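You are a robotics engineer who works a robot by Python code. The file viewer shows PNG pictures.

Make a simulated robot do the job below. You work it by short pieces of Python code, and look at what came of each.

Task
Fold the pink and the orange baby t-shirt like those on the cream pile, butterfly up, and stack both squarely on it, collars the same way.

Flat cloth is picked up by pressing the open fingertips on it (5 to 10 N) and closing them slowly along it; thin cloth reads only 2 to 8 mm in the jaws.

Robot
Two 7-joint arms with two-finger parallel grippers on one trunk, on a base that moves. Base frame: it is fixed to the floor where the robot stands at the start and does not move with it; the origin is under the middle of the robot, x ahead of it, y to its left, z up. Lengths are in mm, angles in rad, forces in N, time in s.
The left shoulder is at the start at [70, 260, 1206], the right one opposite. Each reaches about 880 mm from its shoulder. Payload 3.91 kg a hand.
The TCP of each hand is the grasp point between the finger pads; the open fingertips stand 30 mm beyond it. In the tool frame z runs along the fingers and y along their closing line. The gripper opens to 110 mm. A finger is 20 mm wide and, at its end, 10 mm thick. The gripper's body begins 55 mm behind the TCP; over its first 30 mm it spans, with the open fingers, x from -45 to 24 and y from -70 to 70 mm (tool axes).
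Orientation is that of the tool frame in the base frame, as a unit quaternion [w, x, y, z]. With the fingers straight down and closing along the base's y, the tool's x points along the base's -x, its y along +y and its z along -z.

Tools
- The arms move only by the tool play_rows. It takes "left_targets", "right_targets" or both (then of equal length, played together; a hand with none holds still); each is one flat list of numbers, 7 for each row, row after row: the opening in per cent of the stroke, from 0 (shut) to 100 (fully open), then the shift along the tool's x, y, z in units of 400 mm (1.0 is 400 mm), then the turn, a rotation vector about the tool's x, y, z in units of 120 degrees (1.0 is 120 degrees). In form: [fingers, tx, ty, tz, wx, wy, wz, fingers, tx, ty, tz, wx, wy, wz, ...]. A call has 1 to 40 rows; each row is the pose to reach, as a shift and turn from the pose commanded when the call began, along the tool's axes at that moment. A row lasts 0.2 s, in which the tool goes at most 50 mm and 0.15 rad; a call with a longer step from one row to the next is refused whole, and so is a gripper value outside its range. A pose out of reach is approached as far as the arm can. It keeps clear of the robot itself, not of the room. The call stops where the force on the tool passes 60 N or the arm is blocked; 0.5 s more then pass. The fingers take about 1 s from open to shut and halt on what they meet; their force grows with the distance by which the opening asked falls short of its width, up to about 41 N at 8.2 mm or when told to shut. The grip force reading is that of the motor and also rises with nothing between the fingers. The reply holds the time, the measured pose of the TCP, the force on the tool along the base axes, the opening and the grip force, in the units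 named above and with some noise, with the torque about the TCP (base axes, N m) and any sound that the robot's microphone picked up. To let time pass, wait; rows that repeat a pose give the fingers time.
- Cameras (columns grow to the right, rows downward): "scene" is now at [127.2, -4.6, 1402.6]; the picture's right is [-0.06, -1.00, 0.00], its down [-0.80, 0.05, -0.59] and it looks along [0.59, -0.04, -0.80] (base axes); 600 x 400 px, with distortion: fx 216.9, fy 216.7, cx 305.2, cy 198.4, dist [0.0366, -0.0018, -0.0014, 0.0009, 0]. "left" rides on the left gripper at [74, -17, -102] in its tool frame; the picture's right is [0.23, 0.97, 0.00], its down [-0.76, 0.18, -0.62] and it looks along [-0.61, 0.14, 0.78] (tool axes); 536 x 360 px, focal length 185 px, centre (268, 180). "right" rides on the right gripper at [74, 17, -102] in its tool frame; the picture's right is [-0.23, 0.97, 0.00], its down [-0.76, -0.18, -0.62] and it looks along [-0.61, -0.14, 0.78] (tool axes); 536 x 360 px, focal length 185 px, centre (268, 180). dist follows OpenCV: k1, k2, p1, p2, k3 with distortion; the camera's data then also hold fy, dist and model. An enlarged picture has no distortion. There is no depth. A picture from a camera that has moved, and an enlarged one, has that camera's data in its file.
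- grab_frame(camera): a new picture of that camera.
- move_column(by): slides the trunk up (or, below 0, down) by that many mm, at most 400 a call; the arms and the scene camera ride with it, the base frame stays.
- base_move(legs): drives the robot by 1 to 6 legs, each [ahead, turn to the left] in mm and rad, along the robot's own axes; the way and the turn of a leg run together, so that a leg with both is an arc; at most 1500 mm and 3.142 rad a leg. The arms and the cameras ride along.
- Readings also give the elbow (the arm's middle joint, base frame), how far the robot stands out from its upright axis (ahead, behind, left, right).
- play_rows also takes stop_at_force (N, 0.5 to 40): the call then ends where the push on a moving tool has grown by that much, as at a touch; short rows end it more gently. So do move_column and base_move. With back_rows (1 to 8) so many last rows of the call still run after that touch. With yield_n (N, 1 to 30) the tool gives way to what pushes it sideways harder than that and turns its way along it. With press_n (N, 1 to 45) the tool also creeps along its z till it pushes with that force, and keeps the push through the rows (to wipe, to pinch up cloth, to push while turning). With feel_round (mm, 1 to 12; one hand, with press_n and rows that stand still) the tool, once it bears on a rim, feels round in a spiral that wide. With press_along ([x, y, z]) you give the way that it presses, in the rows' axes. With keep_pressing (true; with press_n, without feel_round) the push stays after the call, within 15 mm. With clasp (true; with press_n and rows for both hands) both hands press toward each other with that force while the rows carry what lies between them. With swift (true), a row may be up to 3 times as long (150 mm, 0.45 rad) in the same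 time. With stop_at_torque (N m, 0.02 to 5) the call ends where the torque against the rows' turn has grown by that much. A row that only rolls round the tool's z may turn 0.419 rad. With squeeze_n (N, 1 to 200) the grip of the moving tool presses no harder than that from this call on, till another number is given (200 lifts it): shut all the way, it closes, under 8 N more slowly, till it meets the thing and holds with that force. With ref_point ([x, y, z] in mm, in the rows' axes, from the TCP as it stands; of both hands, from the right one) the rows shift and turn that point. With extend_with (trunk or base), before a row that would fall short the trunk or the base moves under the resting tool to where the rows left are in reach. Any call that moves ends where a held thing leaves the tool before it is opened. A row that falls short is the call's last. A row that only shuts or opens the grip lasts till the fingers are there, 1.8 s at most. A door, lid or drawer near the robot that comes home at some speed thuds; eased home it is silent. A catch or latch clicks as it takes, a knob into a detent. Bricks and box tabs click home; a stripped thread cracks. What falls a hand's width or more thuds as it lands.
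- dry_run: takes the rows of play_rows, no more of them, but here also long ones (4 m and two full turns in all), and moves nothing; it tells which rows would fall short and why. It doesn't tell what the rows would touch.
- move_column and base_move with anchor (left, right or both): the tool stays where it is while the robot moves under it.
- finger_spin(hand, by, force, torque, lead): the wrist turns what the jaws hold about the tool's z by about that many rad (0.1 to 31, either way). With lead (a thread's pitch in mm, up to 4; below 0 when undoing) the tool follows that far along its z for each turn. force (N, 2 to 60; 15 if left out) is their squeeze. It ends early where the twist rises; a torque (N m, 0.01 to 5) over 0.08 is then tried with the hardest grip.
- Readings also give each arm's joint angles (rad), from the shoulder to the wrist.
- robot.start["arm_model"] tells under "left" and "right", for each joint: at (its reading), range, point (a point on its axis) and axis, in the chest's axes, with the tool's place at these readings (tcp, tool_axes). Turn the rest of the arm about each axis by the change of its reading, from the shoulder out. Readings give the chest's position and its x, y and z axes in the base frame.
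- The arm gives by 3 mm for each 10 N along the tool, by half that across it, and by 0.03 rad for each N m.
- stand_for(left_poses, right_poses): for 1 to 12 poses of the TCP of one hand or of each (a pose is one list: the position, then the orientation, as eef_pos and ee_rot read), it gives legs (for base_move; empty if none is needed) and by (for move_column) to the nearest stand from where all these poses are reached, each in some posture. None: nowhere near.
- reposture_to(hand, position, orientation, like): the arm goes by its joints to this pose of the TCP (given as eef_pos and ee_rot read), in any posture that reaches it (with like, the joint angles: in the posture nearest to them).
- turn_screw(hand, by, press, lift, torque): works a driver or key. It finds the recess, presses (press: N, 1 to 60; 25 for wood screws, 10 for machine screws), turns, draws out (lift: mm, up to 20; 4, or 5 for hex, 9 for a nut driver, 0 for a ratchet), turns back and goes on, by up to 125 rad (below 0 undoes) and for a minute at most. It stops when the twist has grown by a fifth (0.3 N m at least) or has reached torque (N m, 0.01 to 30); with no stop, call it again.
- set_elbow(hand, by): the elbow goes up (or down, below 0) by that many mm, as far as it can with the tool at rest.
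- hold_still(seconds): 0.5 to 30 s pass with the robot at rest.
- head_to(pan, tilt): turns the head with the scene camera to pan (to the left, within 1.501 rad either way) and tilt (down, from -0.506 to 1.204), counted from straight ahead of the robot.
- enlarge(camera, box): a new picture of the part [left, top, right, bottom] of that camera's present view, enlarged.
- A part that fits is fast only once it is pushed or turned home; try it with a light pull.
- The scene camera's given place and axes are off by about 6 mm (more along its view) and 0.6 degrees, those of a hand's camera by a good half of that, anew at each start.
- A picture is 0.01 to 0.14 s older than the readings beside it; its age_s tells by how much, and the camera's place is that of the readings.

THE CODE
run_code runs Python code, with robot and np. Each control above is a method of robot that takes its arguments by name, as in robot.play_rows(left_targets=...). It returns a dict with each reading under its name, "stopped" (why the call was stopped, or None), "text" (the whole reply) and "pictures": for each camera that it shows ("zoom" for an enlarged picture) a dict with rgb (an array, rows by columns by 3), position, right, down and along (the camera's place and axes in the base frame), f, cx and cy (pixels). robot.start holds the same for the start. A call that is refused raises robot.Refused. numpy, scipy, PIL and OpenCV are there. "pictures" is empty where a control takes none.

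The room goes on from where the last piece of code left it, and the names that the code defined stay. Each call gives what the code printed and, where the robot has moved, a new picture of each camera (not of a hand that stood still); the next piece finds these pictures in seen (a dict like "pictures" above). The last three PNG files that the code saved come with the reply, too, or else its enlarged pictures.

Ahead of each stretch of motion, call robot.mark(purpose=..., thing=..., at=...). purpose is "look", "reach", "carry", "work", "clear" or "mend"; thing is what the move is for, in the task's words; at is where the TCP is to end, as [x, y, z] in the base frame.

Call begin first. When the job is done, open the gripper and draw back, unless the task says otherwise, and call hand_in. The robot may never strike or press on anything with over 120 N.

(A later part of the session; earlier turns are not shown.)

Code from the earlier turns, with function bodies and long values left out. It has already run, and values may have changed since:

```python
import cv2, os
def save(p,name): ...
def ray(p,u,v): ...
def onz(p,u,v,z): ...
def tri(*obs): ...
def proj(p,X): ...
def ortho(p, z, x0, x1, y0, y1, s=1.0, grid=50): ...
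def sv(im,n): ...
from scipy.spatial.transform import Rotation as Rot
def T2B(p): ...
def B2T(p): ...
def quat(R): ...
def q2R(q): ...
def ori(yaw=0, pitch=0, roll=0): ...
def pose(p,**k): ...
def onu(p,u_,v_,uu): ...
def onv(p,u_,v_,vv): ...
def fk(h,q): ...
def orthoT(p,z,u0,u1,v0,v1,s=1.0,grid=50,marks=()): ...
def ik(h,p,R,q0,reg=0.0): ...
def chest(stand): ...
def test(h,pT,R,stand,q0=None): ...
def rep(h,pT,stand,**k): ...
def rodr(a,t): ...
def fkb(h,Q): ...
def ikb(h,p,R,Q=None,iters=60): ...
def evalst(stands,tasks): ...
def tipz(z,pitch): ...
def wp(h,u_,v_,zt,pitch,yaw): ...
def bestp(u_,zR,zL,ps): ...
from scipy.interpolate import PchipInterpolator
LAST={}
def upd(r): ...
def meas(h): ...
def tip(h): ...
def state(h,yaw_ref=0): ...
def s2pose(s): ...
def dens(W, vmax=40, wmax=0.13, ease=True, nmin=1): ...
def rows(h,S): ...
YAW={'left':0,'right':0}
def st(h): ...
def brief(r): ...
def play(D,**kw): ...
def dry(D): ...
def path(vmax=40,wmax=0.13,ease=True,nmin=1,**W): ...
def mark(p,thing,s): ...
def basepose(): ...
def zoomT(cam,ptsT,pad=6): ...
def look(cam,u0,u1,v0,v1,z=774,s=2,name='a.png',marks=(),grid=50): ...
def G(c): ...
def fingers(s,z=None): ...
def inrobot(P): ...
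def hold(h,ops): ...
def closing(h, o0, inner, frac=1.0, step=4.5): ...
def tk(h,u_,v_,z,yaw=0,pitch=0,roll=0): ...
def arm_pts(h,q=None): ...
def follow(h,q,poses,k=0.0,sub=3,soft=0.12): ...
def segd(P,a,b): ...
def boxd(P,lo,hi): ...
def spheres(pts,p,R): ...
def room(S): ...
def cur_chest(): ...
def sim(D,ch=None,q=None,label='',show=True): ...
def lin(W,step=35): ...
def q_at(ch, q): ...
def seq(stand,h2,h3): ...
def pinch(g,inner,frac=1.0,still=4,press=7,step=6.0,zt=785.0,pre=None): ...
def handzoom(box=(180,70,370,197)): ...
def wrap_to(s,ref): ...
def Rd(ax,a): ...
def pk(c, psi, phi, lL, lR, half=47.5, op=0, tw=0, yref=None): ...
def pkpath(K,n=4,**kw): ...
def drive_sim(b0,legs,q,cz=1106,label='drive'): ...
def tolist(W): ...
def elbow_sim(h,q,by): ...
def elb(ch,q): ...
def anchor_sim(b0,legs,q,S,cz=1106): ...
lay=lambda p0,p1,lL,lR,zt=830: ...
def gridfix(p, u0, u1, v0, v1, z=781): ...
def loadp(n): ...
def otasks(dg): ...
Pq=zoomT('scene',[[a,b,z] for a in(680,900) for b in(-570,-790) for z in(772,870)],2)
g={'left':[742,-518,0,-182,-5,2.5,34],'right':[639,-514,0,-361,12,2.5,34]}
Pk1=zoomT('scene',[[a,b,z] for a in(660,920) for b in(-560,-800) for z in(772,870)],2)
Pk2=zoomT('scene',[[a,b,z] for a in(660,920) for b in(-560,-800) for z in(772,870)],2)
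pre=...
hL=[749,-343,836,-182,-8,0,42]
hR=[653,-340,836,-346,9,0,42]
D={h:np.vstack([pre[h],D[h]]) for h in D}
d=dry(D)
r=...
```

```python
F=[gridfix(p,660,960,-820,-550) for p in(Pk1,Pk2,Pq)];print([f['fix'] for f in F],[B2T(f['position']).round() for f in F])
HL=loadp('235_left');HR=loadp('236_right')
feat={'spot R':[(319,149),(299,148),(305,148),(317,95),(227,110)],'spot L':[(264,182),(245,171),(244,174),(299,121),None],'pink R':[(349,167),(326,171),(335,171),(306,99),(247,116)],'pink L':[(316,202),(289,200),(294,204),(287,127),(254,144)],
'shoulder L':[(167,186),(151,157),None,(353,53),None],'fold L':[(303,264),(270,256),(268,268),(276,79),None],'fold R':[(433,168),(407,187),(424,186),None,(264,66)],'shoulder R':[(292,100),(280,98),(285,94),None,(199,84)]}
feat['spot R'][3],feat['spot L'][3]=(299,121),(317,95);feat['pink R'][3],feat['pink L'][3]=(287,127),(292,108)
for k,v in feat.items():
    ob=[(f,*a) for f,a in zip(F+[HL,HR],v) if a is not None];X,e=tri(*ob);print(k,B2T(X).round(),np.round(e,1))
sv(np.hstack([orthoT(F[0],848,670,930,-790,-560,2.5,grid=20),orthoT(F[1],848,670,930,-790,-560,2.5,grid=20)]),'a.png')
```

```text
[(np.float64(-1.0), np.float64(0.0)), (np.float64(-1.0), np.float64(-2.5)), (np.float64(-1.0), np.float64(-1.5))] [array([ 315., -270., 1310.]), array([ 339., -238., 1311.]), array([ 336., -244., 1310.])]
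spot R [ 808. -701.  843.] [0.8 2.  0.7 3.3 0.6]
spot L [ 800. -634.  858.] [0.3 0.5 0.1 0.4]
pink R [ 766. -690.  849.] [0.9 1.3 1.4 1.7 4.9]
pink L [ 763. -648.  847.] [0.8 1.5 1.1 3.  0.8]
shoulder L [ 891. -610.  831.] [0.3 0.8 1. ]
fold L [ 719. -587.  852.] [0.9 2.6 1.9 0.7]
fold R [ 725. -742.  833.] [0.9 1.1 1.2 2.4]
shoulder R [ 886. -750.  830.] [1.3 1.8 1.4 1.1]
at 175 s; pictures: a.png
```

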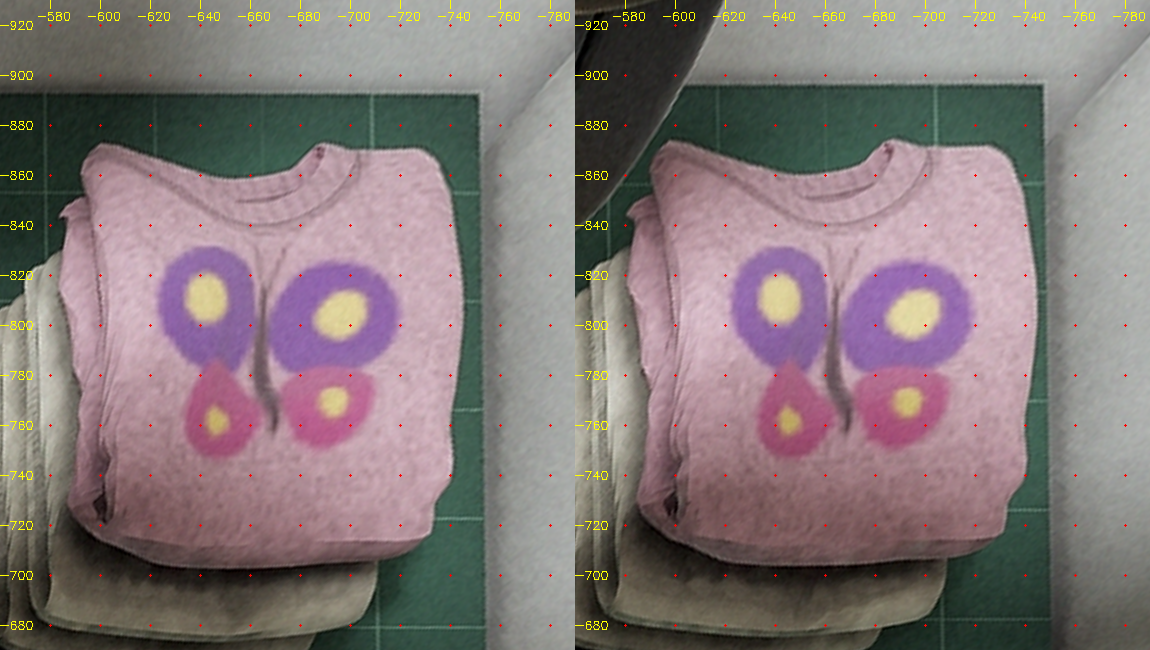

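```python
def pk2(c,psi,phi,lL,lR,twR,half=48,op=0):
    out={}
    for h,sg,l,y0 in(('left',1,lL,-90),('right',-1,lR,90+twR)):
        M=Rd('z',psi)@Rd('y',-phi)@Rd('x',-l)@Rd('z',y0);a=Rot.from_matrix(M).as_euler('XYZ',degrees=True)
        ref=psi+(-90 if h=='left' else -270);yaw=a[2]+360*np.round((ref-a[2])/360)
        out[h]=np.r_[np.array(c,float)+Rd('z',psi)@[0,sg*half,0],yaw,-a[1],a[0],op]
    return out
def pkpath2(K,n=4,skip=0,**kw):
    K=np.array(K,float);t=np.arange(len(K));Fn=PchipInterpolator(t,K);S=[pk2(k[:3],*k[3:8],**kw) for k in Fn(np.linspace(0,t[-1],(len(K)-1)*n+1))]
    return {h:[s[h] for s in S][skip:] for h in('left','right')}
KL=[[887,-673,1008,-1,54,25,9,6],[884,-673,975,-1,54,25,9,6],[830,-673,948,-1,53,25,9,6],[779,-672,912,-1,52,25,9,6],[733,-672,868,-1,52,25,9,6]]
for lL,lR,tw in((15,-2,10),(11,-6,10)):
  for top in([750,-350,1015,-20,48,25,9,8],[770,-370,1015,0,52,25,9,8],[730,-350,1015,-40,45,22,6,8]):
    print(lL,lR,top);q={h:LAST[h+'_joint angles'] for h in('left','right')}
    W=pkpath2([[700,-340,836,-93,0,8,-9,16],[699.5,-328,790,-93.5,-5,lL,lR,tw]]);q=sim(tolist(W),None,q,'down')
    W=pkpath2([[699.5,-312,790,-93.5,-5,lL,lR,tw],[705,-305,880,-82,15,lL+3,lR+3,tw],[715,-320,960,(top[3]-82)/2,32,21,5,tw],top]);q=sim(tolist(W),None,q,'lift');print(elb(cur_chest(),q))
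    ch=drive_sim(basepose(),[[0,np.radians(-20)]],q);s=q_at(ch,q);c0=(s['left'][:3]+s['right'][:3])/2
    W=pkpath2([[*c0,top[3]-20,*top[4:]],[800,-610,1015,(top[3]-20)/3,53,25,9,7],KL[0]]);q=sim(tolist(W),ch,q,'over')
    q=sim(tolist(pkpath2(KL)),ch,q,'lay ')
```

```text
15 -2 [750, -350, 1015, -20, 48, 25, 9, 8]
down | l err 0 J2 0.24@4 room 84 table/body@4 | r err 0 J7 0.08@0 room 86 table/body@4 | arms 12 j5-j5@4
lift | l err 0 J4 0.25@12 room 70 shelf/elbow@12 | r err 0 J7 0.07@1 room 86 table/body@0 | arms 15 j5-j5@0
{'left': array([ 731.,   86., 1248.]), 'right': array([ 475., -428., 1375.])}
drive -> [ 227. -179.  -39.] (67, 'left shelf/elbow', -39)
over | l err 0 J4 0.25@0 room 54 bracket/elbow@3 | r err 0 J2 0.20@0 room 29 tall/cam@8 | arms 33 body-body@0
lay  | l err 0 J5 0.14@16 room 89 table/body@16 | r err 0 J3 0.30@0 room 29 tall/cam@8 | arms 34 body-body@9
15 -2 [770, -370, 1015, 0, 52, 25, 9, 8]
down | l err 0 J2 0.24@4 room 84 table/body@4 | r err 0 J7 0.08@0 room 86 table/body@4 | arms 12 j5-j5@4
lift | l err 0 J5 0.13@12 room 14 shelf/elbow@12 | r err 0 J7 0.07@1 room 86 table/body@0 | arms 15 j5-j5@0
{'left': array([ 681.,  -48., 1316.]), 'right': array([ 477., -531., 1359.])}
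drive -> [ 227. -179.  -39.] (4, 'left shelf/elbow', -33)
over | l err 0 J5 0.17@0 room 1 shelf/elbow@0 | r err 0 J3 0.36@8 room 29 tall/cam@8 | arms 22 j5-j5@0
lay  | l err 0 J2 0.15@16 room 74 shelf/elbow@0 | r err 0 J3 0.36@0 room 29 tall/cam@8 | arms 34 body-body@6
15 -2 [730, -350, 1015, -40, 45, 22, 6, 8]
down | l err 0 J2 0.24@4 room 84 table/body@4 | r err 0 J7 0.08@0 room 86 table/body@4 | arms 12 j5-j5@4
lift | l err 0 J2 0.29@0 room 82 wall/cam@3 | r err 0 J2 0.03@8 room 86 table/body@0 | arms 15 j5-j5@0
{'left': array([ 736.,  125., 1217.]), 'right': array([ 470., -388., 1375.])}
drive -> [ 227. -179.  -39.] (98, 'left shelf/elbow', -23)
over | l err 0 J5 0.33@7 room 70 bracket/elbow@4 | r err 0 J2 0.10@0 room 29 tall/cam@8 | arms 33 body-body@0
lay  | l err 0 J5 0.12@16 room 89 table/body@16 | r err 0 J3 0.25@0 room 29 tall/cam@8 | arms 34 body-body@9
11 -6 [750, -350, 1015, -20, 48, 25, 9, 8]
down | l err 0 J2 0.26@4 room 85 table/body@4 | r err 0 J7 0.06@4 room 87 table/body@4 | arms 13 j5-j5@4
lift | l err 0 J4 0.25@12 room 65 shelf/elbow@12 | r err 0 J7 0.02@1 room 87 table/body@0 | arms 15 j5-j5@0
{'left': array([ 729.,   86., 1253.]), 'right': array([ 476., -429., 1375.])}
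drive -> [ 227. -179.  -39.] (63, 'left shelf/elbow', -39)
over | l err 0 J4 0.25@0 room 52 bracket/elbow@3 | r err 0 J2 0.20@0 room 29 tall/cam@8 | arms 33 body-body@0
lay  | l err 0 J5 0.14@16 room 89 table/body@16 | r err 0 J3 0.30@0 room 29 tall/cam@8 | arms 34 body-body@9
11 -6 [770, -370, 1015, 0, 52, 25, 9, 8]
down | l err 0 J2 0.26@4 room 85 table/body@4 | r err 0 J7 0.06@4 room 87 table/body@4 | arms 13 j5-j5@4
lift | l err 0 J5 0.14@12 room 13 shelf/elbow@12 | r err 0 J7 0.01@1 room 87 table/body@0 | arms 15 j5-j5@0
{'left': array([ 679.,  -49., 1319.]), 'right': array([ 478., -532., 1358.])}
drive -> [ 227. -179.  -39.] (3, 'left shelf/elbow', -36)
over | l err 0 J5 0.18@0 room -0 shelf/elbow@0 | r err 0 J3 0.36@8 room 29 tall/cam@8 | arms 22 j5-j5@0
lay  | l err 0 J2 0.15@16 room 74 shelf/elbow@0 | r err 0 J3 0.37@0 room 29 tall/cam@8 | arms 34 body-body@6
11 -6 [730, -350, 1015, -40, 45, 22, 6, 8]
down | l err 0 J2 0.26@4 room 85 table/body@4 | r err 0 J7 0.06@4 room 87 table/body@4 | arms 13 j5-j5@4
lift | l err 0 J2 0.31@0 room 85 table/body@0 | r err 0 J2 0.03@8 room 87 table/body@0 | arms 15 j5-j5@0
{'left': array([ 735.,  125., 1221.]), 'right': array([ 470., -388., 1375.])}
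drive -> [ 227. -179.  -39.] (94, 'left shelf/elbow', -23)
over | l err 0 J5 0.33@7 room 68 bracket/elbow@4 | r err 0 J2 0.10@0 room 29 tall/cam@8 | arms 33 body-body@0
lay  | l err 0 J5 0.12@16 room 89 table/body@16 | r err 0 J3 0.25@0 room 29 tall/cam@8 | arms 34 body-body@9
at 175 s; pictures: none, as the robot has not moved
```

```python
s=pk2([699.5,-328.5,790],-93.5,-5,15,-2,10,op=40);print(s)
g={h:list(s[h]) for h in s};s1=pk2([700,-331,822],-93.5,-3,13,-4,12,op=41)
Dt=path(**{h:[s1[h],s[h]] for h in s});d=dry(Dt)
if 'every row' in d['text']:
    mark('reach','folded orange t-shirt',s['left'])
    r=pinch(g,{'left':[0.06,1,0],'right':[0.06,1,0]},zt=792,still=4,pre={h:[s1[h]] for h in s1})
    handzoom()
```

```text
{'left': array([ 747.41, -331.43,  790.  , -183.6 ,  -14.67,    5.92,   40.  ]), 'right': array([ 651.59, -325.57,  790.  , -353.49,    2.3 ,    4.87,   40.  ])}
4 rows: every row is in reach
 | l err 0 J2 0.24@3 room 86 table/body@3 | r err 0 J7 0.08@1 room 88 table/body@3 | arms 12 j5-j5@3
t 176.2 stopped: None
l [ 747.6 -331.2  792.4 -183.6  -15.     5.9   40.4] F [0.9, -0.7, 2.0] grip 0.0 elbow [ 699. -154. 1161.] q [1.777, -0.164, -2.22, 1.075, -1.15, 0.757, -0.047]
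r [ 652.1 -326.   792.3 -353.5    2.4    4.9   39.8] F [0.4, 0.0, 0.9] grip 0.0 elbow [ 567. -560. 1166.] q [1.763, 0.059, -1.901, 1.847, -1.126, 0.068, 2.904]
  > left joints allow a turn about the tool's z of: [3.316, -3.142]
  > right joints allow a turn about the tool's z of: [0.175, -6.109]
t 183.5 stopped: None
l [ 745.6 -314.6  790.4 -183.8  -14.9    5.9    6.8] F [0.3, -3.1, 7.1] grip 17.9 elbow [ 709. -135. 1163.] q [1.78, -0.105, -2.189, 1.161, -1.15, 0.703, -0.03]
r [ 651.3 -308.3  788.6 -353.6    2.7    5.2    7. ] F [1.8, -2.9, 6.4] grip 18.7 elbow [ 571. -547. 1160.] q [1.747, 0.021, -1.89, 1.827, -1.127, 0.056, 2.927]
  > left joints allow a turn about the tool's z of: [3.316, -3.142]
  > right joints allow a turn about the tool's z of: [0.0, -6.109]
at 184 s; pictures: scene, right, left, h.png
```

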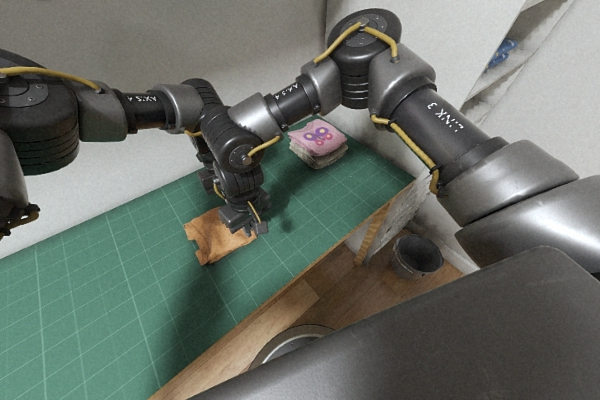

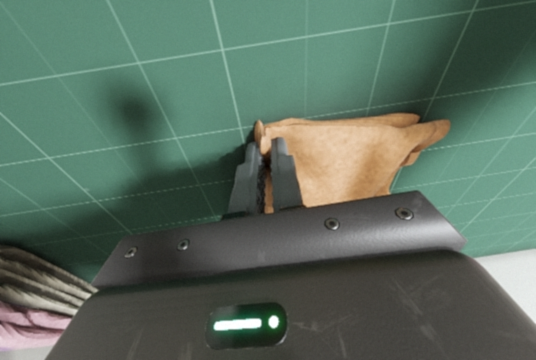

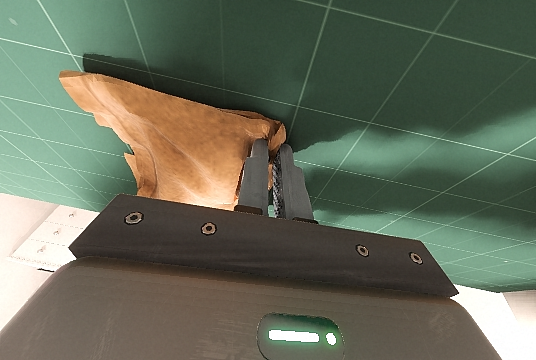

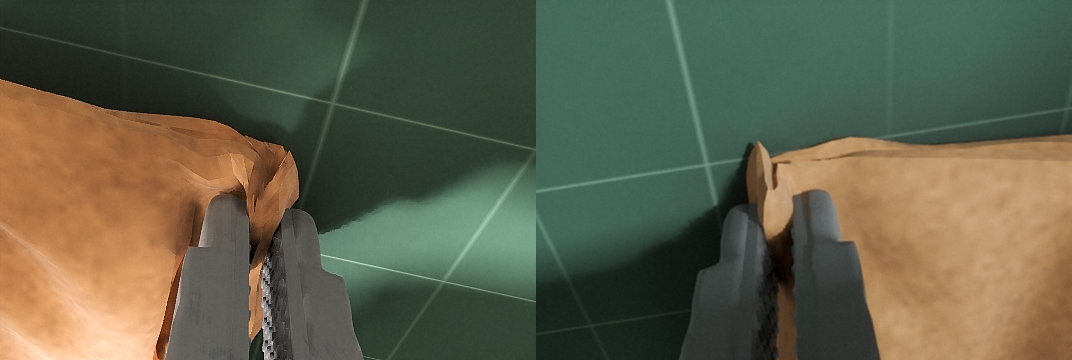

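```python
top=[750,-350,1015,-20,48,25,9,8]
W=pkpath2([[698.5,-311.5,790,-93.5,-5,15,-2,10],[706,-305,880,-87,12,18,1,10],[720,-325,965,-62,30,21,5,10],top],skip=1,half=47.5)
D=path(vmax=34,**W);sim(D);d=dry(D)
if 'every row' in d['text']:
    mark('carry','folded orange t-shirt',D['right'][-1]);r=play(D)
    handzoom((130,10,400,210))
    q={h:LAST[h+'_joint angles'] for h in('left','right')};drive_sim(basepose(),[[0,np.radians(-20)]],q)
```

```text
| l err 0 J4 0.26@14 room 73 shelf/elbow@14 | r err 0 J2 0.04@8 room 100 table/body@0 | arms 20 j5-j5@0
15 rows: right hand would fall short: row 9, 10 (row 9: the arm would meet the robot's body; short by 12.0 mm and 0.105 rad; the last pose is in reach with the trunk moved by -50.0 mm; with extend_with the robot looks for a place from which the rows are in reach)
at 184 s; pictures: scene
```

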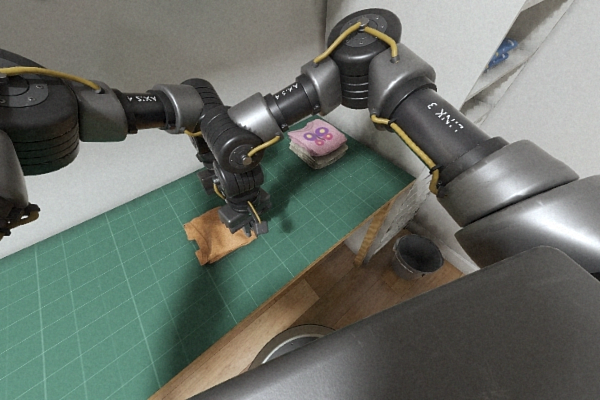

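```python
cands=[[[706,-320,880,-87,6,18,1,10],[728,-355,965,-62,20,21,5,10],[760,-365,1015,-20,46,25,9,8]],
[[708,-330,880,-85,4,18,1,10],[735,-375,965,-55,18,21,5,10],[765,-385,1015,-20,44,25,9,8]]]
for c in cands:
    W=pkpath2([[698.5,-311.5,790,-93.5,-5,15,-2,10]]+c,skip=1,half=47.5);top=c[-1]
    D=path(vmax=34,**W);q=sim(D);d=dry(D);drive_sim(basepose(),[[0,np.radians(-20)]],q)
    if 'every row' in d['text']: break
if 'every row' in d['text']:
    mark('carry','folded orange t-shirt',D['right'][-1]);r=play(D)
    handzoom((130,10,400,210))
    q={h:LAST[h+'_joint angles'] for h in('left','right')};ch=drive_sim(basepose(),[[0,np.radians(-20)]],q);print(q_at(ch,q))
```

```text
| l err 0 J5 0.32@0 room 72 bracket/j5@6 | r err 0 J7 0.07@0 room 100 table/body@0 | arms 19 j5-j5@0
15 rows: every row is in reach
drive -> [ 227. -179.  -39.] (78, 'left shelf/elbow', -39)
t 187.1 stopped: None
l [ 777.4 -318.3 1012.3 -132.3   28.1  -44.5    5. ] F [-2.1, 0.3, -1.7] grip 41.6 elbow [ 739.   76. 1229.] q [1.943, 0.471, -1.623, 2.176, -1.094, -0.469, 1.484]
r [ 744.  -407.2 1011.9 -296.    37.4  -29.7    6.8] F [0.6, 1.0, 0.2] grip 17.8 elbow [ 481. -447. 1370.] q [2.423, -0.159, -2.138, 1.977, -1.164, -0.082, 1.958]
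  > left joints allow a turn about the tool's z of: [2.967, -1.571]
  > right joints allow a turn about the tool's z of: [1.047, -2.793]
drive -> [ 227. -179.  -39.] (86, 'left shelf/elbow', -39)
{'left': array([ 692.66, -504.21, 1015.67, -147.04,   13.23,  -49.66,   30.  ]), 'right': array([ 631.18, -575.84, 1015.52,   44.56,   25.94,  -40.02,   30.  ])}
at 187 s; pictures: scene, right, left, h.png
```

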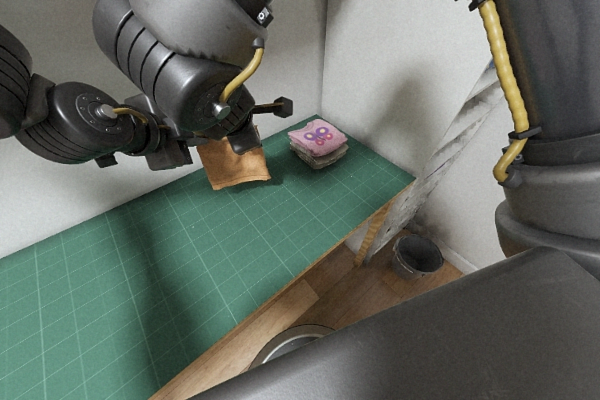

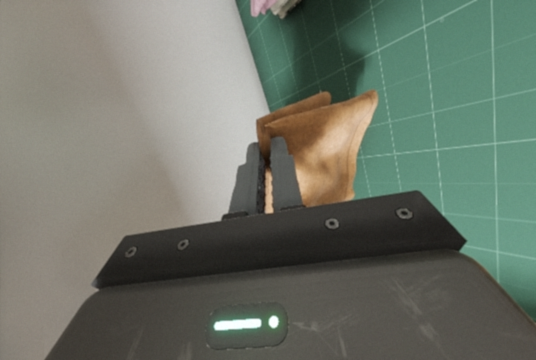

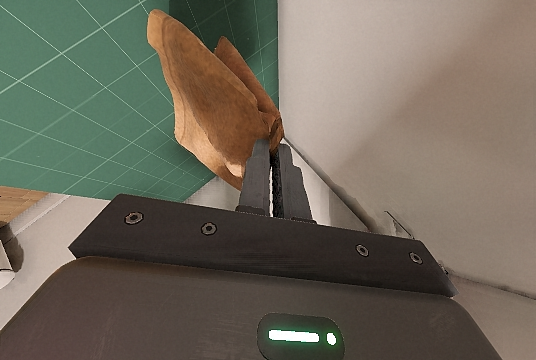

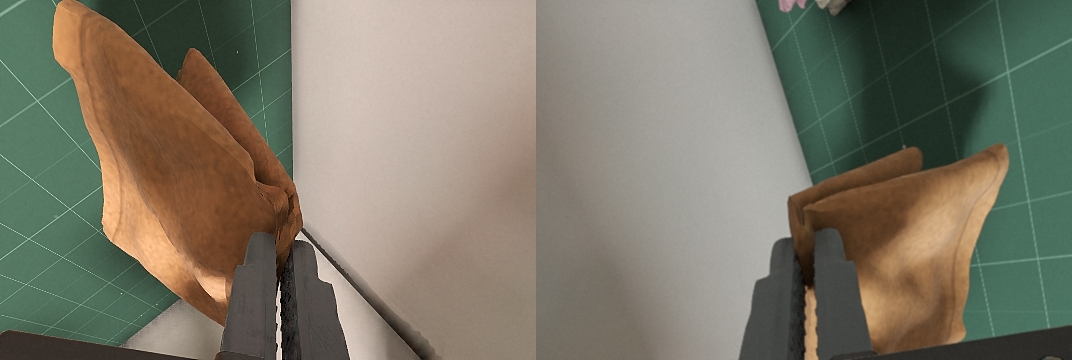

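```python
pl=G('left');pr=G('right');ps=dict(G('scene'));ps['position']=ps['position']+[0,0,9]
cj=(tip('left')+tip('right'))/2
for n,ob in(('hem L',[(pl,157,12),(ps,213,189)]),('hem R',[(pr,376,91),(ps,271,179),(pl,177,140)])):
    X,e=tri(*ob);print(n,(Rd('z',20)@(B2T(X)-cj)).round(),np.round(e,1))
save(robot.enlarge(camera='scene',box=[180,115,300,200])['pictures']['zoom'],'a.png')
mark('carry','folded orange t-shirt',[660,-540,1015])
r=upd(robot.base_move(legs=[[0,np.radians(-20)]]));YAW['left']-=20;YAW['right']-=20;brief(r);print(basepose())
```

```text
hem L [  -9.   77. -144.] [1.7 1.7]
hem R [ -28.  -76. -142.] [2.1 2.2 1.1]
t 192.5 stopped: None
l [ 696.5 -494.7 1012.2 -146.6   13.5  -49.8    5. ] F [-1.7, 1.5, -1.6] grip 40.9 elbow [ 794. -111. 1229.] q [1.941, 0.471, -1.621, 2.176, -1.094, -0.471, 1.487]
r [ 635.5 -566.8 1011.8 -314.9   26.1  -39.9    6.8] F [1.2, 0.9, 0.0] grip 17.9 elbow [ 374. -516. 1370.] q [2.421, -0.159, -2.138, 1.977, -1.166, -0.082, 1.955]
[ 229.67 -175.24  -38.85]
at 193 s; pictures: scene, right, left, a.png
```

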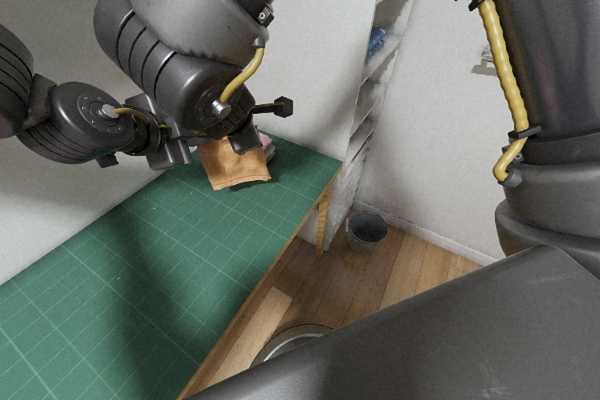

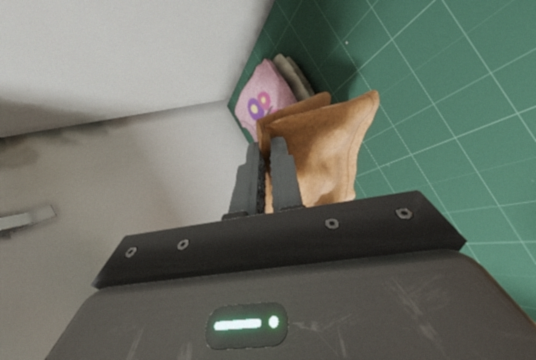

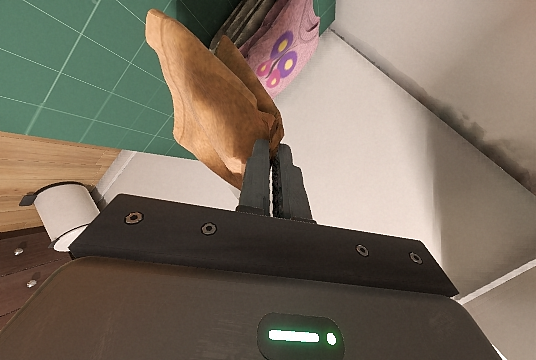

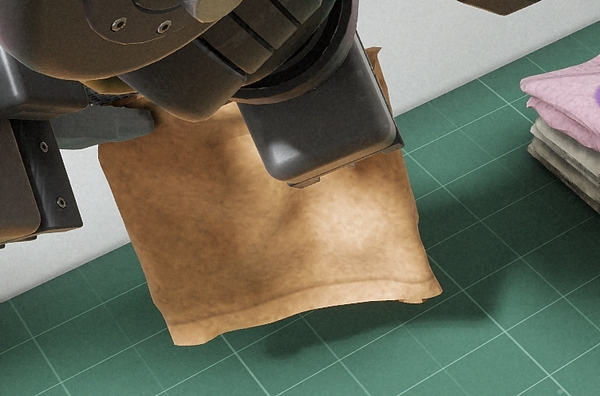

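```python
c0=(tip('left')+tip('right'))/2;dl=tip('left')-tip('right');psi0=np.degrees(np.arctan2(-dl[0],dl[1]));print(c0,psi0)
K0=[910,-673,1005,-1,55,25,9,5]
W=pkpath2([[*c0,psi0,46,25,9,8],[800,-612,1020,-13,53,25,9,6],K0],skip=1,half=47.5)
D=path(vmax=34,**W);q=sim(D);d=dry(D)
KL=[K0,[910,-673,973,-1,55,25,9,5],[870,-673,969,-1,54,25,9,5],[825,-673,946,-1,53,25,9,5],[778,-672,911,-1,52,25,9,5],[733,-672,868,-1,52,25,9,5]]
W2=pkpath2(KL,skip=1,half=47.5);sim(tolist(W2),None,q,'lay')
d2=dry(path(vmax=30,**{h:W[h]+W2[h] for h in W}))
if 'every row' in d['text'] and 'every row' in d2['text']:
    mark('carry','folded orange t-shirt',D['right'][-1]);r=play(D)
    pl=G('left');pr=G('right')
    sv(np.hstack([orthoT(pl,840,660,980,-800,-540,2.2,grid=20),orthoT(pr,840,660,980,-800,-540,2.2,grid=20)]),'a.png')
    save(zoomT('scene',[[a,b,z] for a in(680,930) for b in(-570,-790) for z in(772,1000)],2),'b.png')
```

```text
[ 665.98 -530.75 1012.  ] -40.218012208007835
 | l err 0 J5 0.26@4 room 62 bracket/elbow@4 | r err 0 J2 0.27@0 room 29 tall/cam@10 | arms 31 body-body@0
11 rows: every row is in reach
lay | l err 0 J5 0.13@19 room 89 table/body@19 | r err 0 J3 0.30@0 room 29 tall/cam@11 | arms 33 body-body@13
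21 rows: every row is in reach
t 197.2 stopped: None
l [ 910.1 -626.4 1005.1 -122.8   47.2  -40.2    5. ] F [-0.8, 2.2, -1.7] grip 40.3 elbow [ 722. -262. 1199.] q [1.85, 0.03, -1.861, 1.08, -1.054, -0.572, 1.414]
r [ 908.  -721.4 1005.  -279.5   53.7  -16.9    6.6] F [-0.1, 0.9, -0.2] grip 16.7 elbow [ 438. -616. 1183.] q [1.831, -0.061, -2.183, 0.674, -0.429, 0.183, 0.473]
  > left joints allow a turn about the tool's z of: [2.967, -2.618]
  > right joints allow a turn about the tool's z of: [5.236, -3.84]
at 198 s; pictures: scene, right, left, a.png, b.png
```

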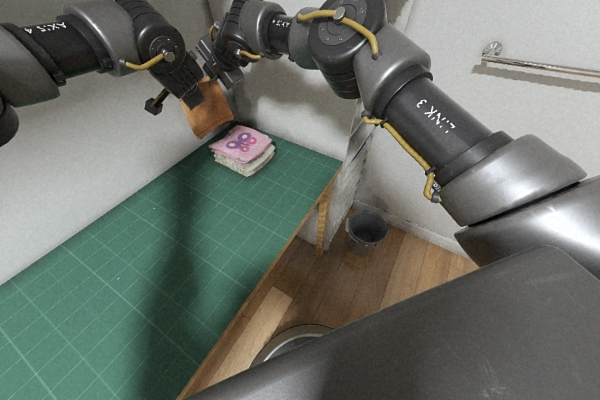

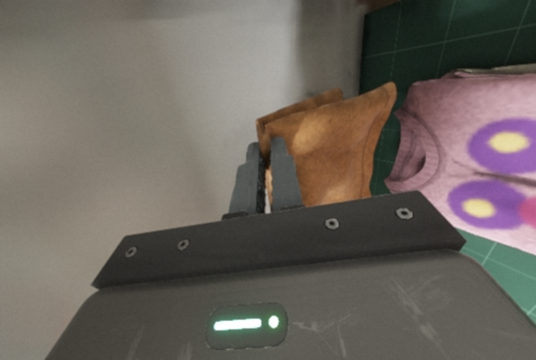

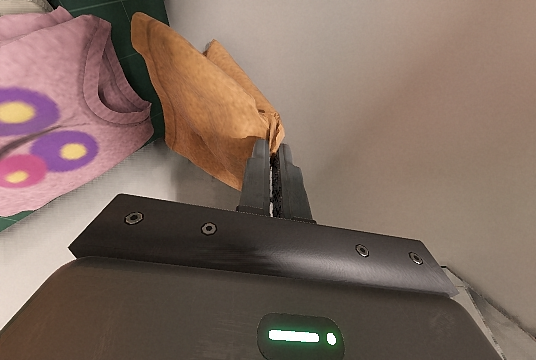

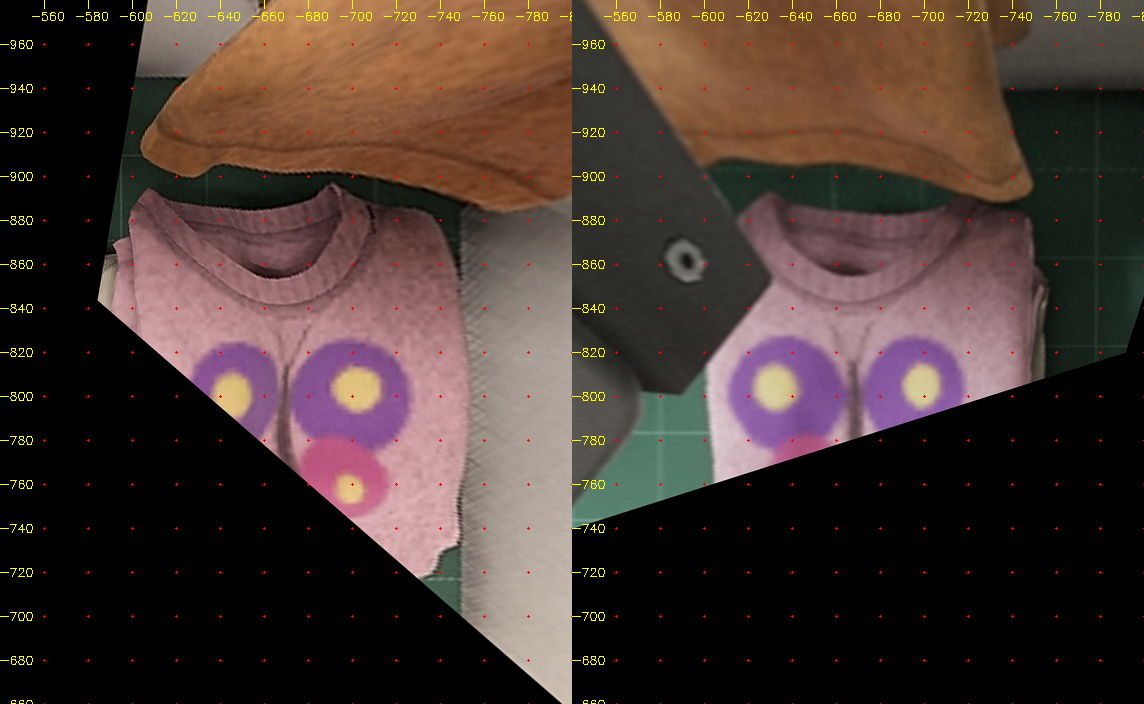

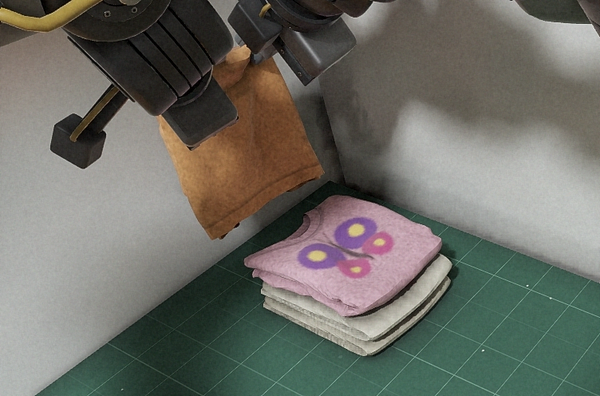

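```python
KL=[[909,-673,1005,-1,55,25,9,5],[917,-673,975,-1,55,25,9,5],[874,-673,968,-1,54,25,9,5],[828,-673,944,-1,53,25,9,5],[780,-673,909,-1,52,25,9,5],[733,-672,869,-1,53,25,9,5]]
W=pkpath2(KL,skip=1,half=47.5);D=path(vmax=20,**W);sim(D);d=dry(D)
if 'every row' in d['text']:
    mark('carry','folded orange t-shirt',D['right'][-1]);r=play(D)
    zl=robot.enlarge(camera='left',box=[150,5,400,210])['pictures']['zoom'];zr=robot.enlarge(camera='right',box=[170,70,400,215])['pictures']['zoom']
```

```text
| l err 0 J5 0.10@13 room 88 table/body@13 | r err 0 J2 0.31@1 room 29 tall/cam@9 | arms 33 body-body@9
14 rows: every row is in reach
t 203.5 stopped: None
l [ 733.9 -625.8  869.5 -120.1   45.9  -38.4    5. ] F [-0.7, 2.3, -1.4] grip 40.9 elbow [ 653. -334. 1143.] q [1.717, -0.239, -1.969, 1.339, -1.367, -0.742, 2.098]
r [ 732.6 -720.2  869.7 -278.    51.8  -15.9    6.6] F [0.2, 1.0, 0.0] grip 17.5 elbow [ 305. -748. 1161.] q [1.787, 0.442, -2.157, 1.616, -0.326, -0.417, 0.387]
  > left joints allow a turn about the tool's z of: [1.745, -0.873]
  > right joints allow a turn about the tool's z of: [4.538, -3.491]
at 204 s; pictures: scene, right, left, 361_zoom.png, 362_zoom.png
```

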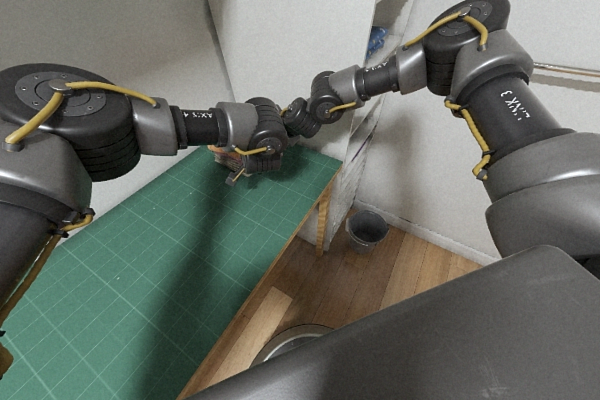

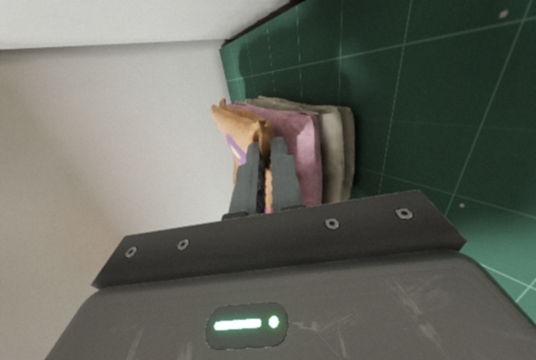

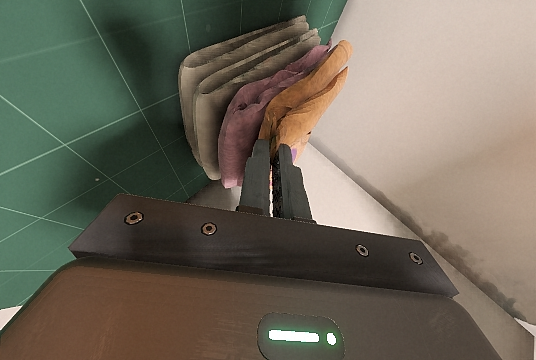

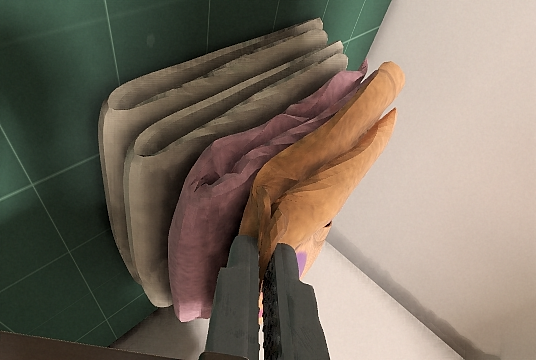

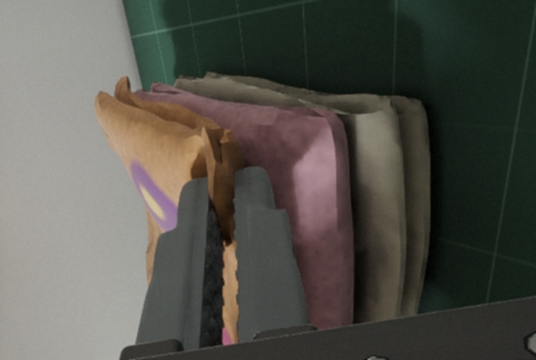

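```python
KR=[([732,-673,863],0),([733,-673,866],14),([732,-673,870],24),([720,-673,876],28),([699,-672,886],31),([674,-668,902],34),([655,-658,915],38)]
pre={h:[pk2(c,-1,53,25,9,5,half=47.5,op=o)[h] for c,o in KR] for h in('left','right')}
D=dens({'left':[pre['left'][-1],[655,-520,925,-112,40,-28,55],[660,-330,920,-105,22,-10,75]],'right':[pre['right'][-1],[600,-700,920,-280,42,-14,55],[530,-660,915,-285,22,-10,75]]},vmax=40,ease=True)
D={h:np.vstack([pre[h],D[h]]) for h in D}
sim(D);d=dry(D)
if 'every row' in d['text']:
    mark('clear','folded orange t-shirt',D['right'][-1]);r=play(D)
    Pf=zoomT('scene',[[a,b,z] for a in(670,920) for b in(-570,-790) for z in(772,890)],2);save(Pf,'b.png')
```

```text
| l err 12 J2 0.01@6 room -15 shelf/elbow@15 | r err 0 J4 0.38@15 room 29 tall/cam@3 | arms 33 body-body@0
16 rows: left hand would fall short: row 7 (row 7: the arm would meet the robot's body; short by 7.0 mm and 0.0 rad; another posture of the arm reaches the last pose; with extend_with the robot looks for a place from which the rows are in reach)
at 207 s; pictures: scene
```

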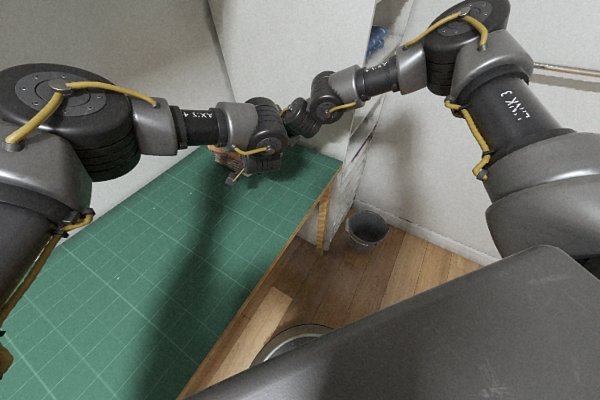

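```python
print(st('left').round(1),st('right').round(1),LAST['clock'])
KR=[([732,-673,863],0,53),([733,-673,866],14,53),([732,-673,870],24,53),([720,-673,876],28,52),([700,-671,886],31,50),([680,-664,900],34,46),([666,-648,908],38,42)]
pre={h:[pk2(c,-1,ph,25,9,5,half=47.5,op=o)[h] for c,o,ph in KR] for h in('left','right')}
for endL in([650,-330,860,-110,30,-15,75],[620,-300,850,-105,25,-15,75]):
    D=dens({'left':[pre['left'][-1],[662,-510,895,-114,38,-30,55],endL],'right':[pre['right'][-1],[620,-690,905,-280,38,-12,55],[560,-640,880,-283,28,-8,75]]},vmax=40,ease=True)
    D={h:np.vstack([pre[h],D[h]]) for h in D}
    sim(D);d=dry(D)
```

```text
[ 733.9 -625.8  869.5 -120.1   45.9  -38.4    5. ] [ 732.6 -720.2  869.7 -278.    51.8  -15.9    6.6] 203.5
 | l err 8 J4 0.01@15 room 54 shelf/elbow@15 | r err 0 J4 0.38@15 room 29 tall/cam@3 | arms 33 body-body@0
16 rows: every row is in reach
 | l err 54 J7 0.01@13 room 68 shelf/elbow@16 | r err 0 J4 0.38@16 room 29 tall/cam@3 | arms 33 body-body@0
17 rows: left hand would fall short: row 14, 15, 16, 17 (row 14: the arm would meet the robot's body; short by 9.0 mm and 0.017 rad; the last pose is in reach with the trunk moved by 100.0 mm; with extend_with the robot looks for a place from which the rows are in reach)
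at 211 s; pictures: scene
```

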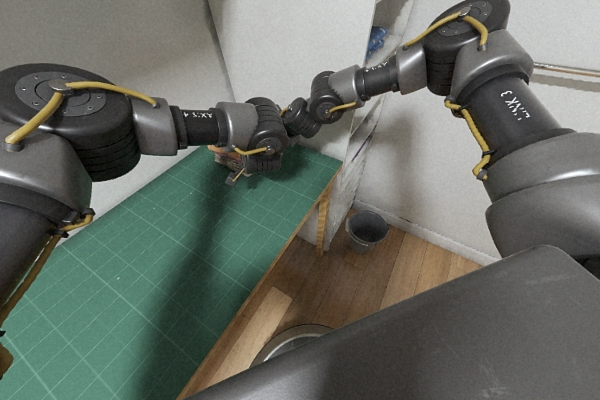

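```python
D=dens({'left':[pre['left'][-1],[668,-510,895,-114,36,-30,55],[690,-345,860,-112,24,-16,75]],'right':[pre['right'][-1],[620,-690,905,-280,38,-12,55],[560,-650,880,-283,28,-8,75]]},vmax=40,ease=True)
D={h:np.vstack([pre[h],D[h]]) for h in D}
sim(D);d=dry(D)
if 'every row' in d['text']:
    mark('clear','folded orange t-shirt',D['right'][-1]);r=play(D)
    Pf=zoomT('scene',[[a,b,z] for a in(670,920) for b in(-570,-790) for z in(772,890)],2);save(Pf,'b.png')
```

```text
| l err 0 J5 0.07@5 room 37 shelf/elbow@13 | r err 0 J4 0.40@14 room 29 tall/cam@3 | arms 33 body-body@0
15 rows: every row is in reach
t 218.2 stopped: None
l [ 689.6 -344.6  859.6 -112.1   24.1  -16.1   76. ] F [-0.7, 1.4, -0.4] grip 0.0 elbow [ 723. -206. 1285.] q [2.119, 0.134, -2.206, 2.407, -1.134, -0.38, 2.513]
r [ 560.  -649.9  880.2 -282.7   27.9   -7.7   73.6] F [0.4, 0.1, 0.5] grip 0.0 elbow [ 258. -744. 1247.] q [2.053, 0.52, -2.15, 2.11, -0.852, -0.251, 1.018]
  > left joints allow a turn about the tool's z of: [5.411, -0.524]
  > right joints allow a turn about the tool's z of: [1.92, -4.014]
at 218 s; pictures: scene, right, left, b.png
```

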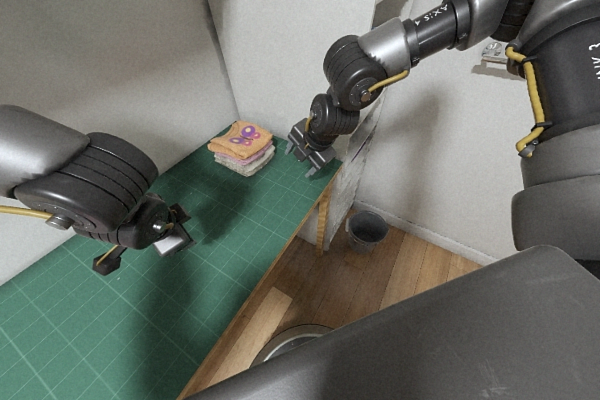

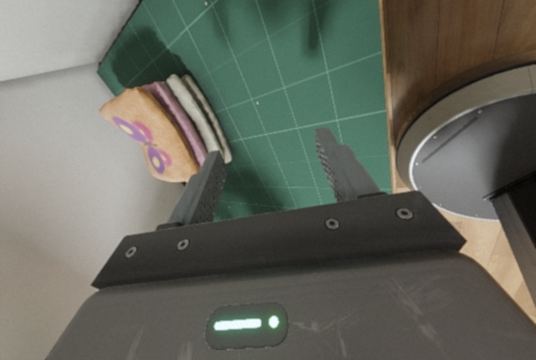

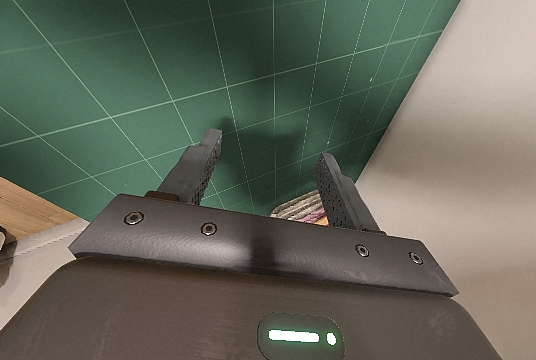

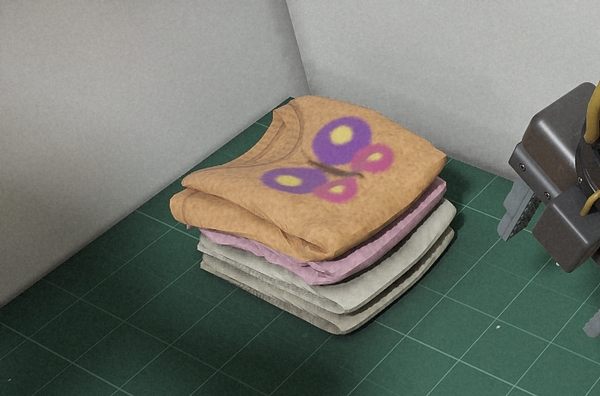

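```python
Pf=gridfix(zoomT('scene',[[a,b,z] for a in(670,920) for b in(-570,-790) for z in(772,890)],2),640,960,-820,-540);print(Pf['fix'])
zr=robot.enlarge(camera='right',box=[85,55,265,195])['pictures']['zoom']
im=np.ascontiguousarray(np.asarray(Pf['rgb']).astype(np.uint8)).copy()
# earlier cream corners (top shirt) and bottom corner, projected
for P_ in([709,-598,817],[708,-735,818],[860,-598,812]):
    u_,v_=proj(Pf,T2B(P_))[0];cv2.drawMarker(im,(int(u_),int(v_)),(0,0,255),cv2.MARKER_CROSS,10,1)
sv(im,'a.png');save(zr,'b.png')
sv(np.hstack([orthoT(Pf,862,670,930,-790,-560,2.5,grid=20),orthoT(zr,862,670,930,-790,-560,2.5,grid=20)]),'c.png')
print(B2T(zr['position']).round(),zr['rgb'].shape)
```

```text
(np.float64(-0.5), np.float64(0.5))
[ 469. -704.  989.] (360, 536, 3)
at 218 s; pictures: a.png, b.png, c.png
```

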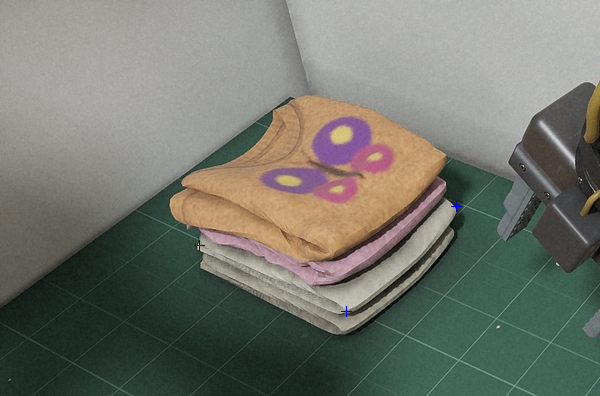

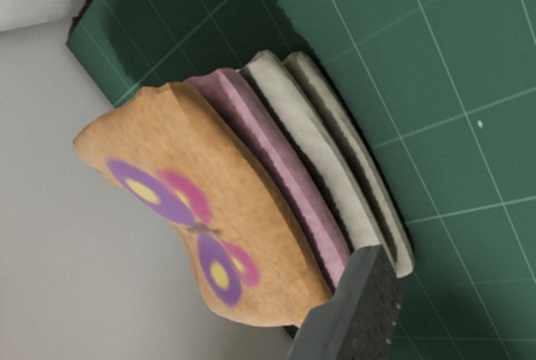

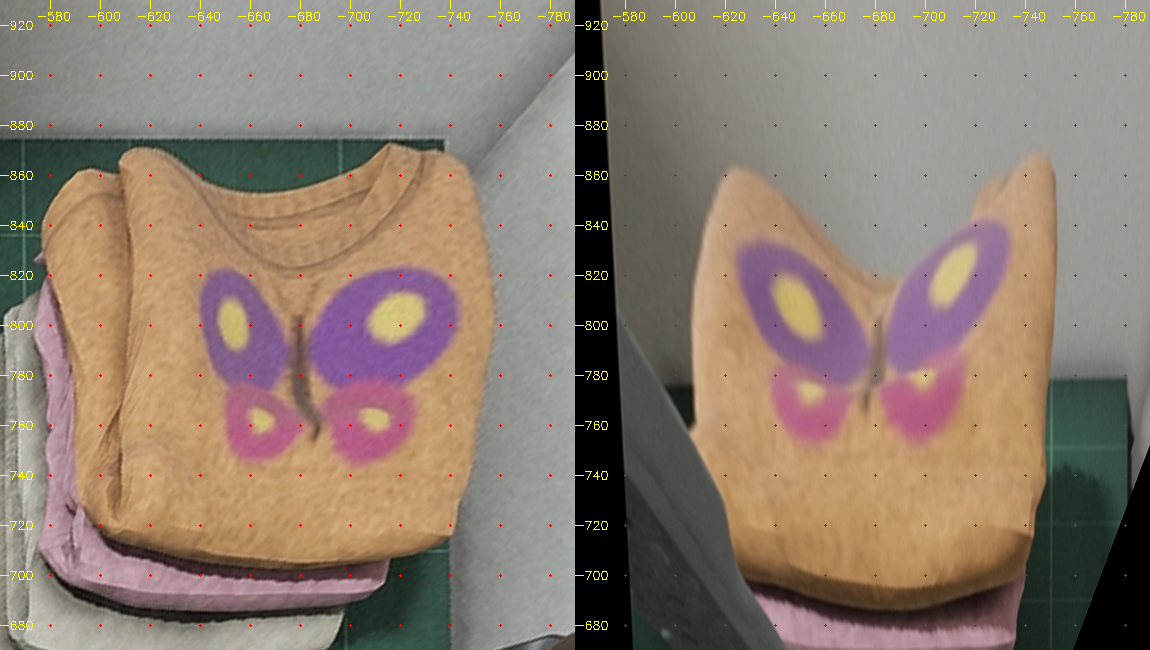

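```python
from PIL import Image
r = robot.grab_frame(camera="scene")
p = r["pictures"]["scene"]
Image.fromarray(p["rgb"]).resize((1200,800), Image.LANCZOS).save("/tmp/final_scene.png")
print(r["text"][:1500])
for cam in ("left","right"):
    q = robot.grab_frame(camera=cam)["pictures"][cam]
    Image.fromarray(q["rgb"]).resize((1072,720), Image.LANCZOS).save(f"/tmp/final_{cam}.png")
```

```text
taken
at 218 s; pictures: final_scene.png, final_left.png, final_right.png
```

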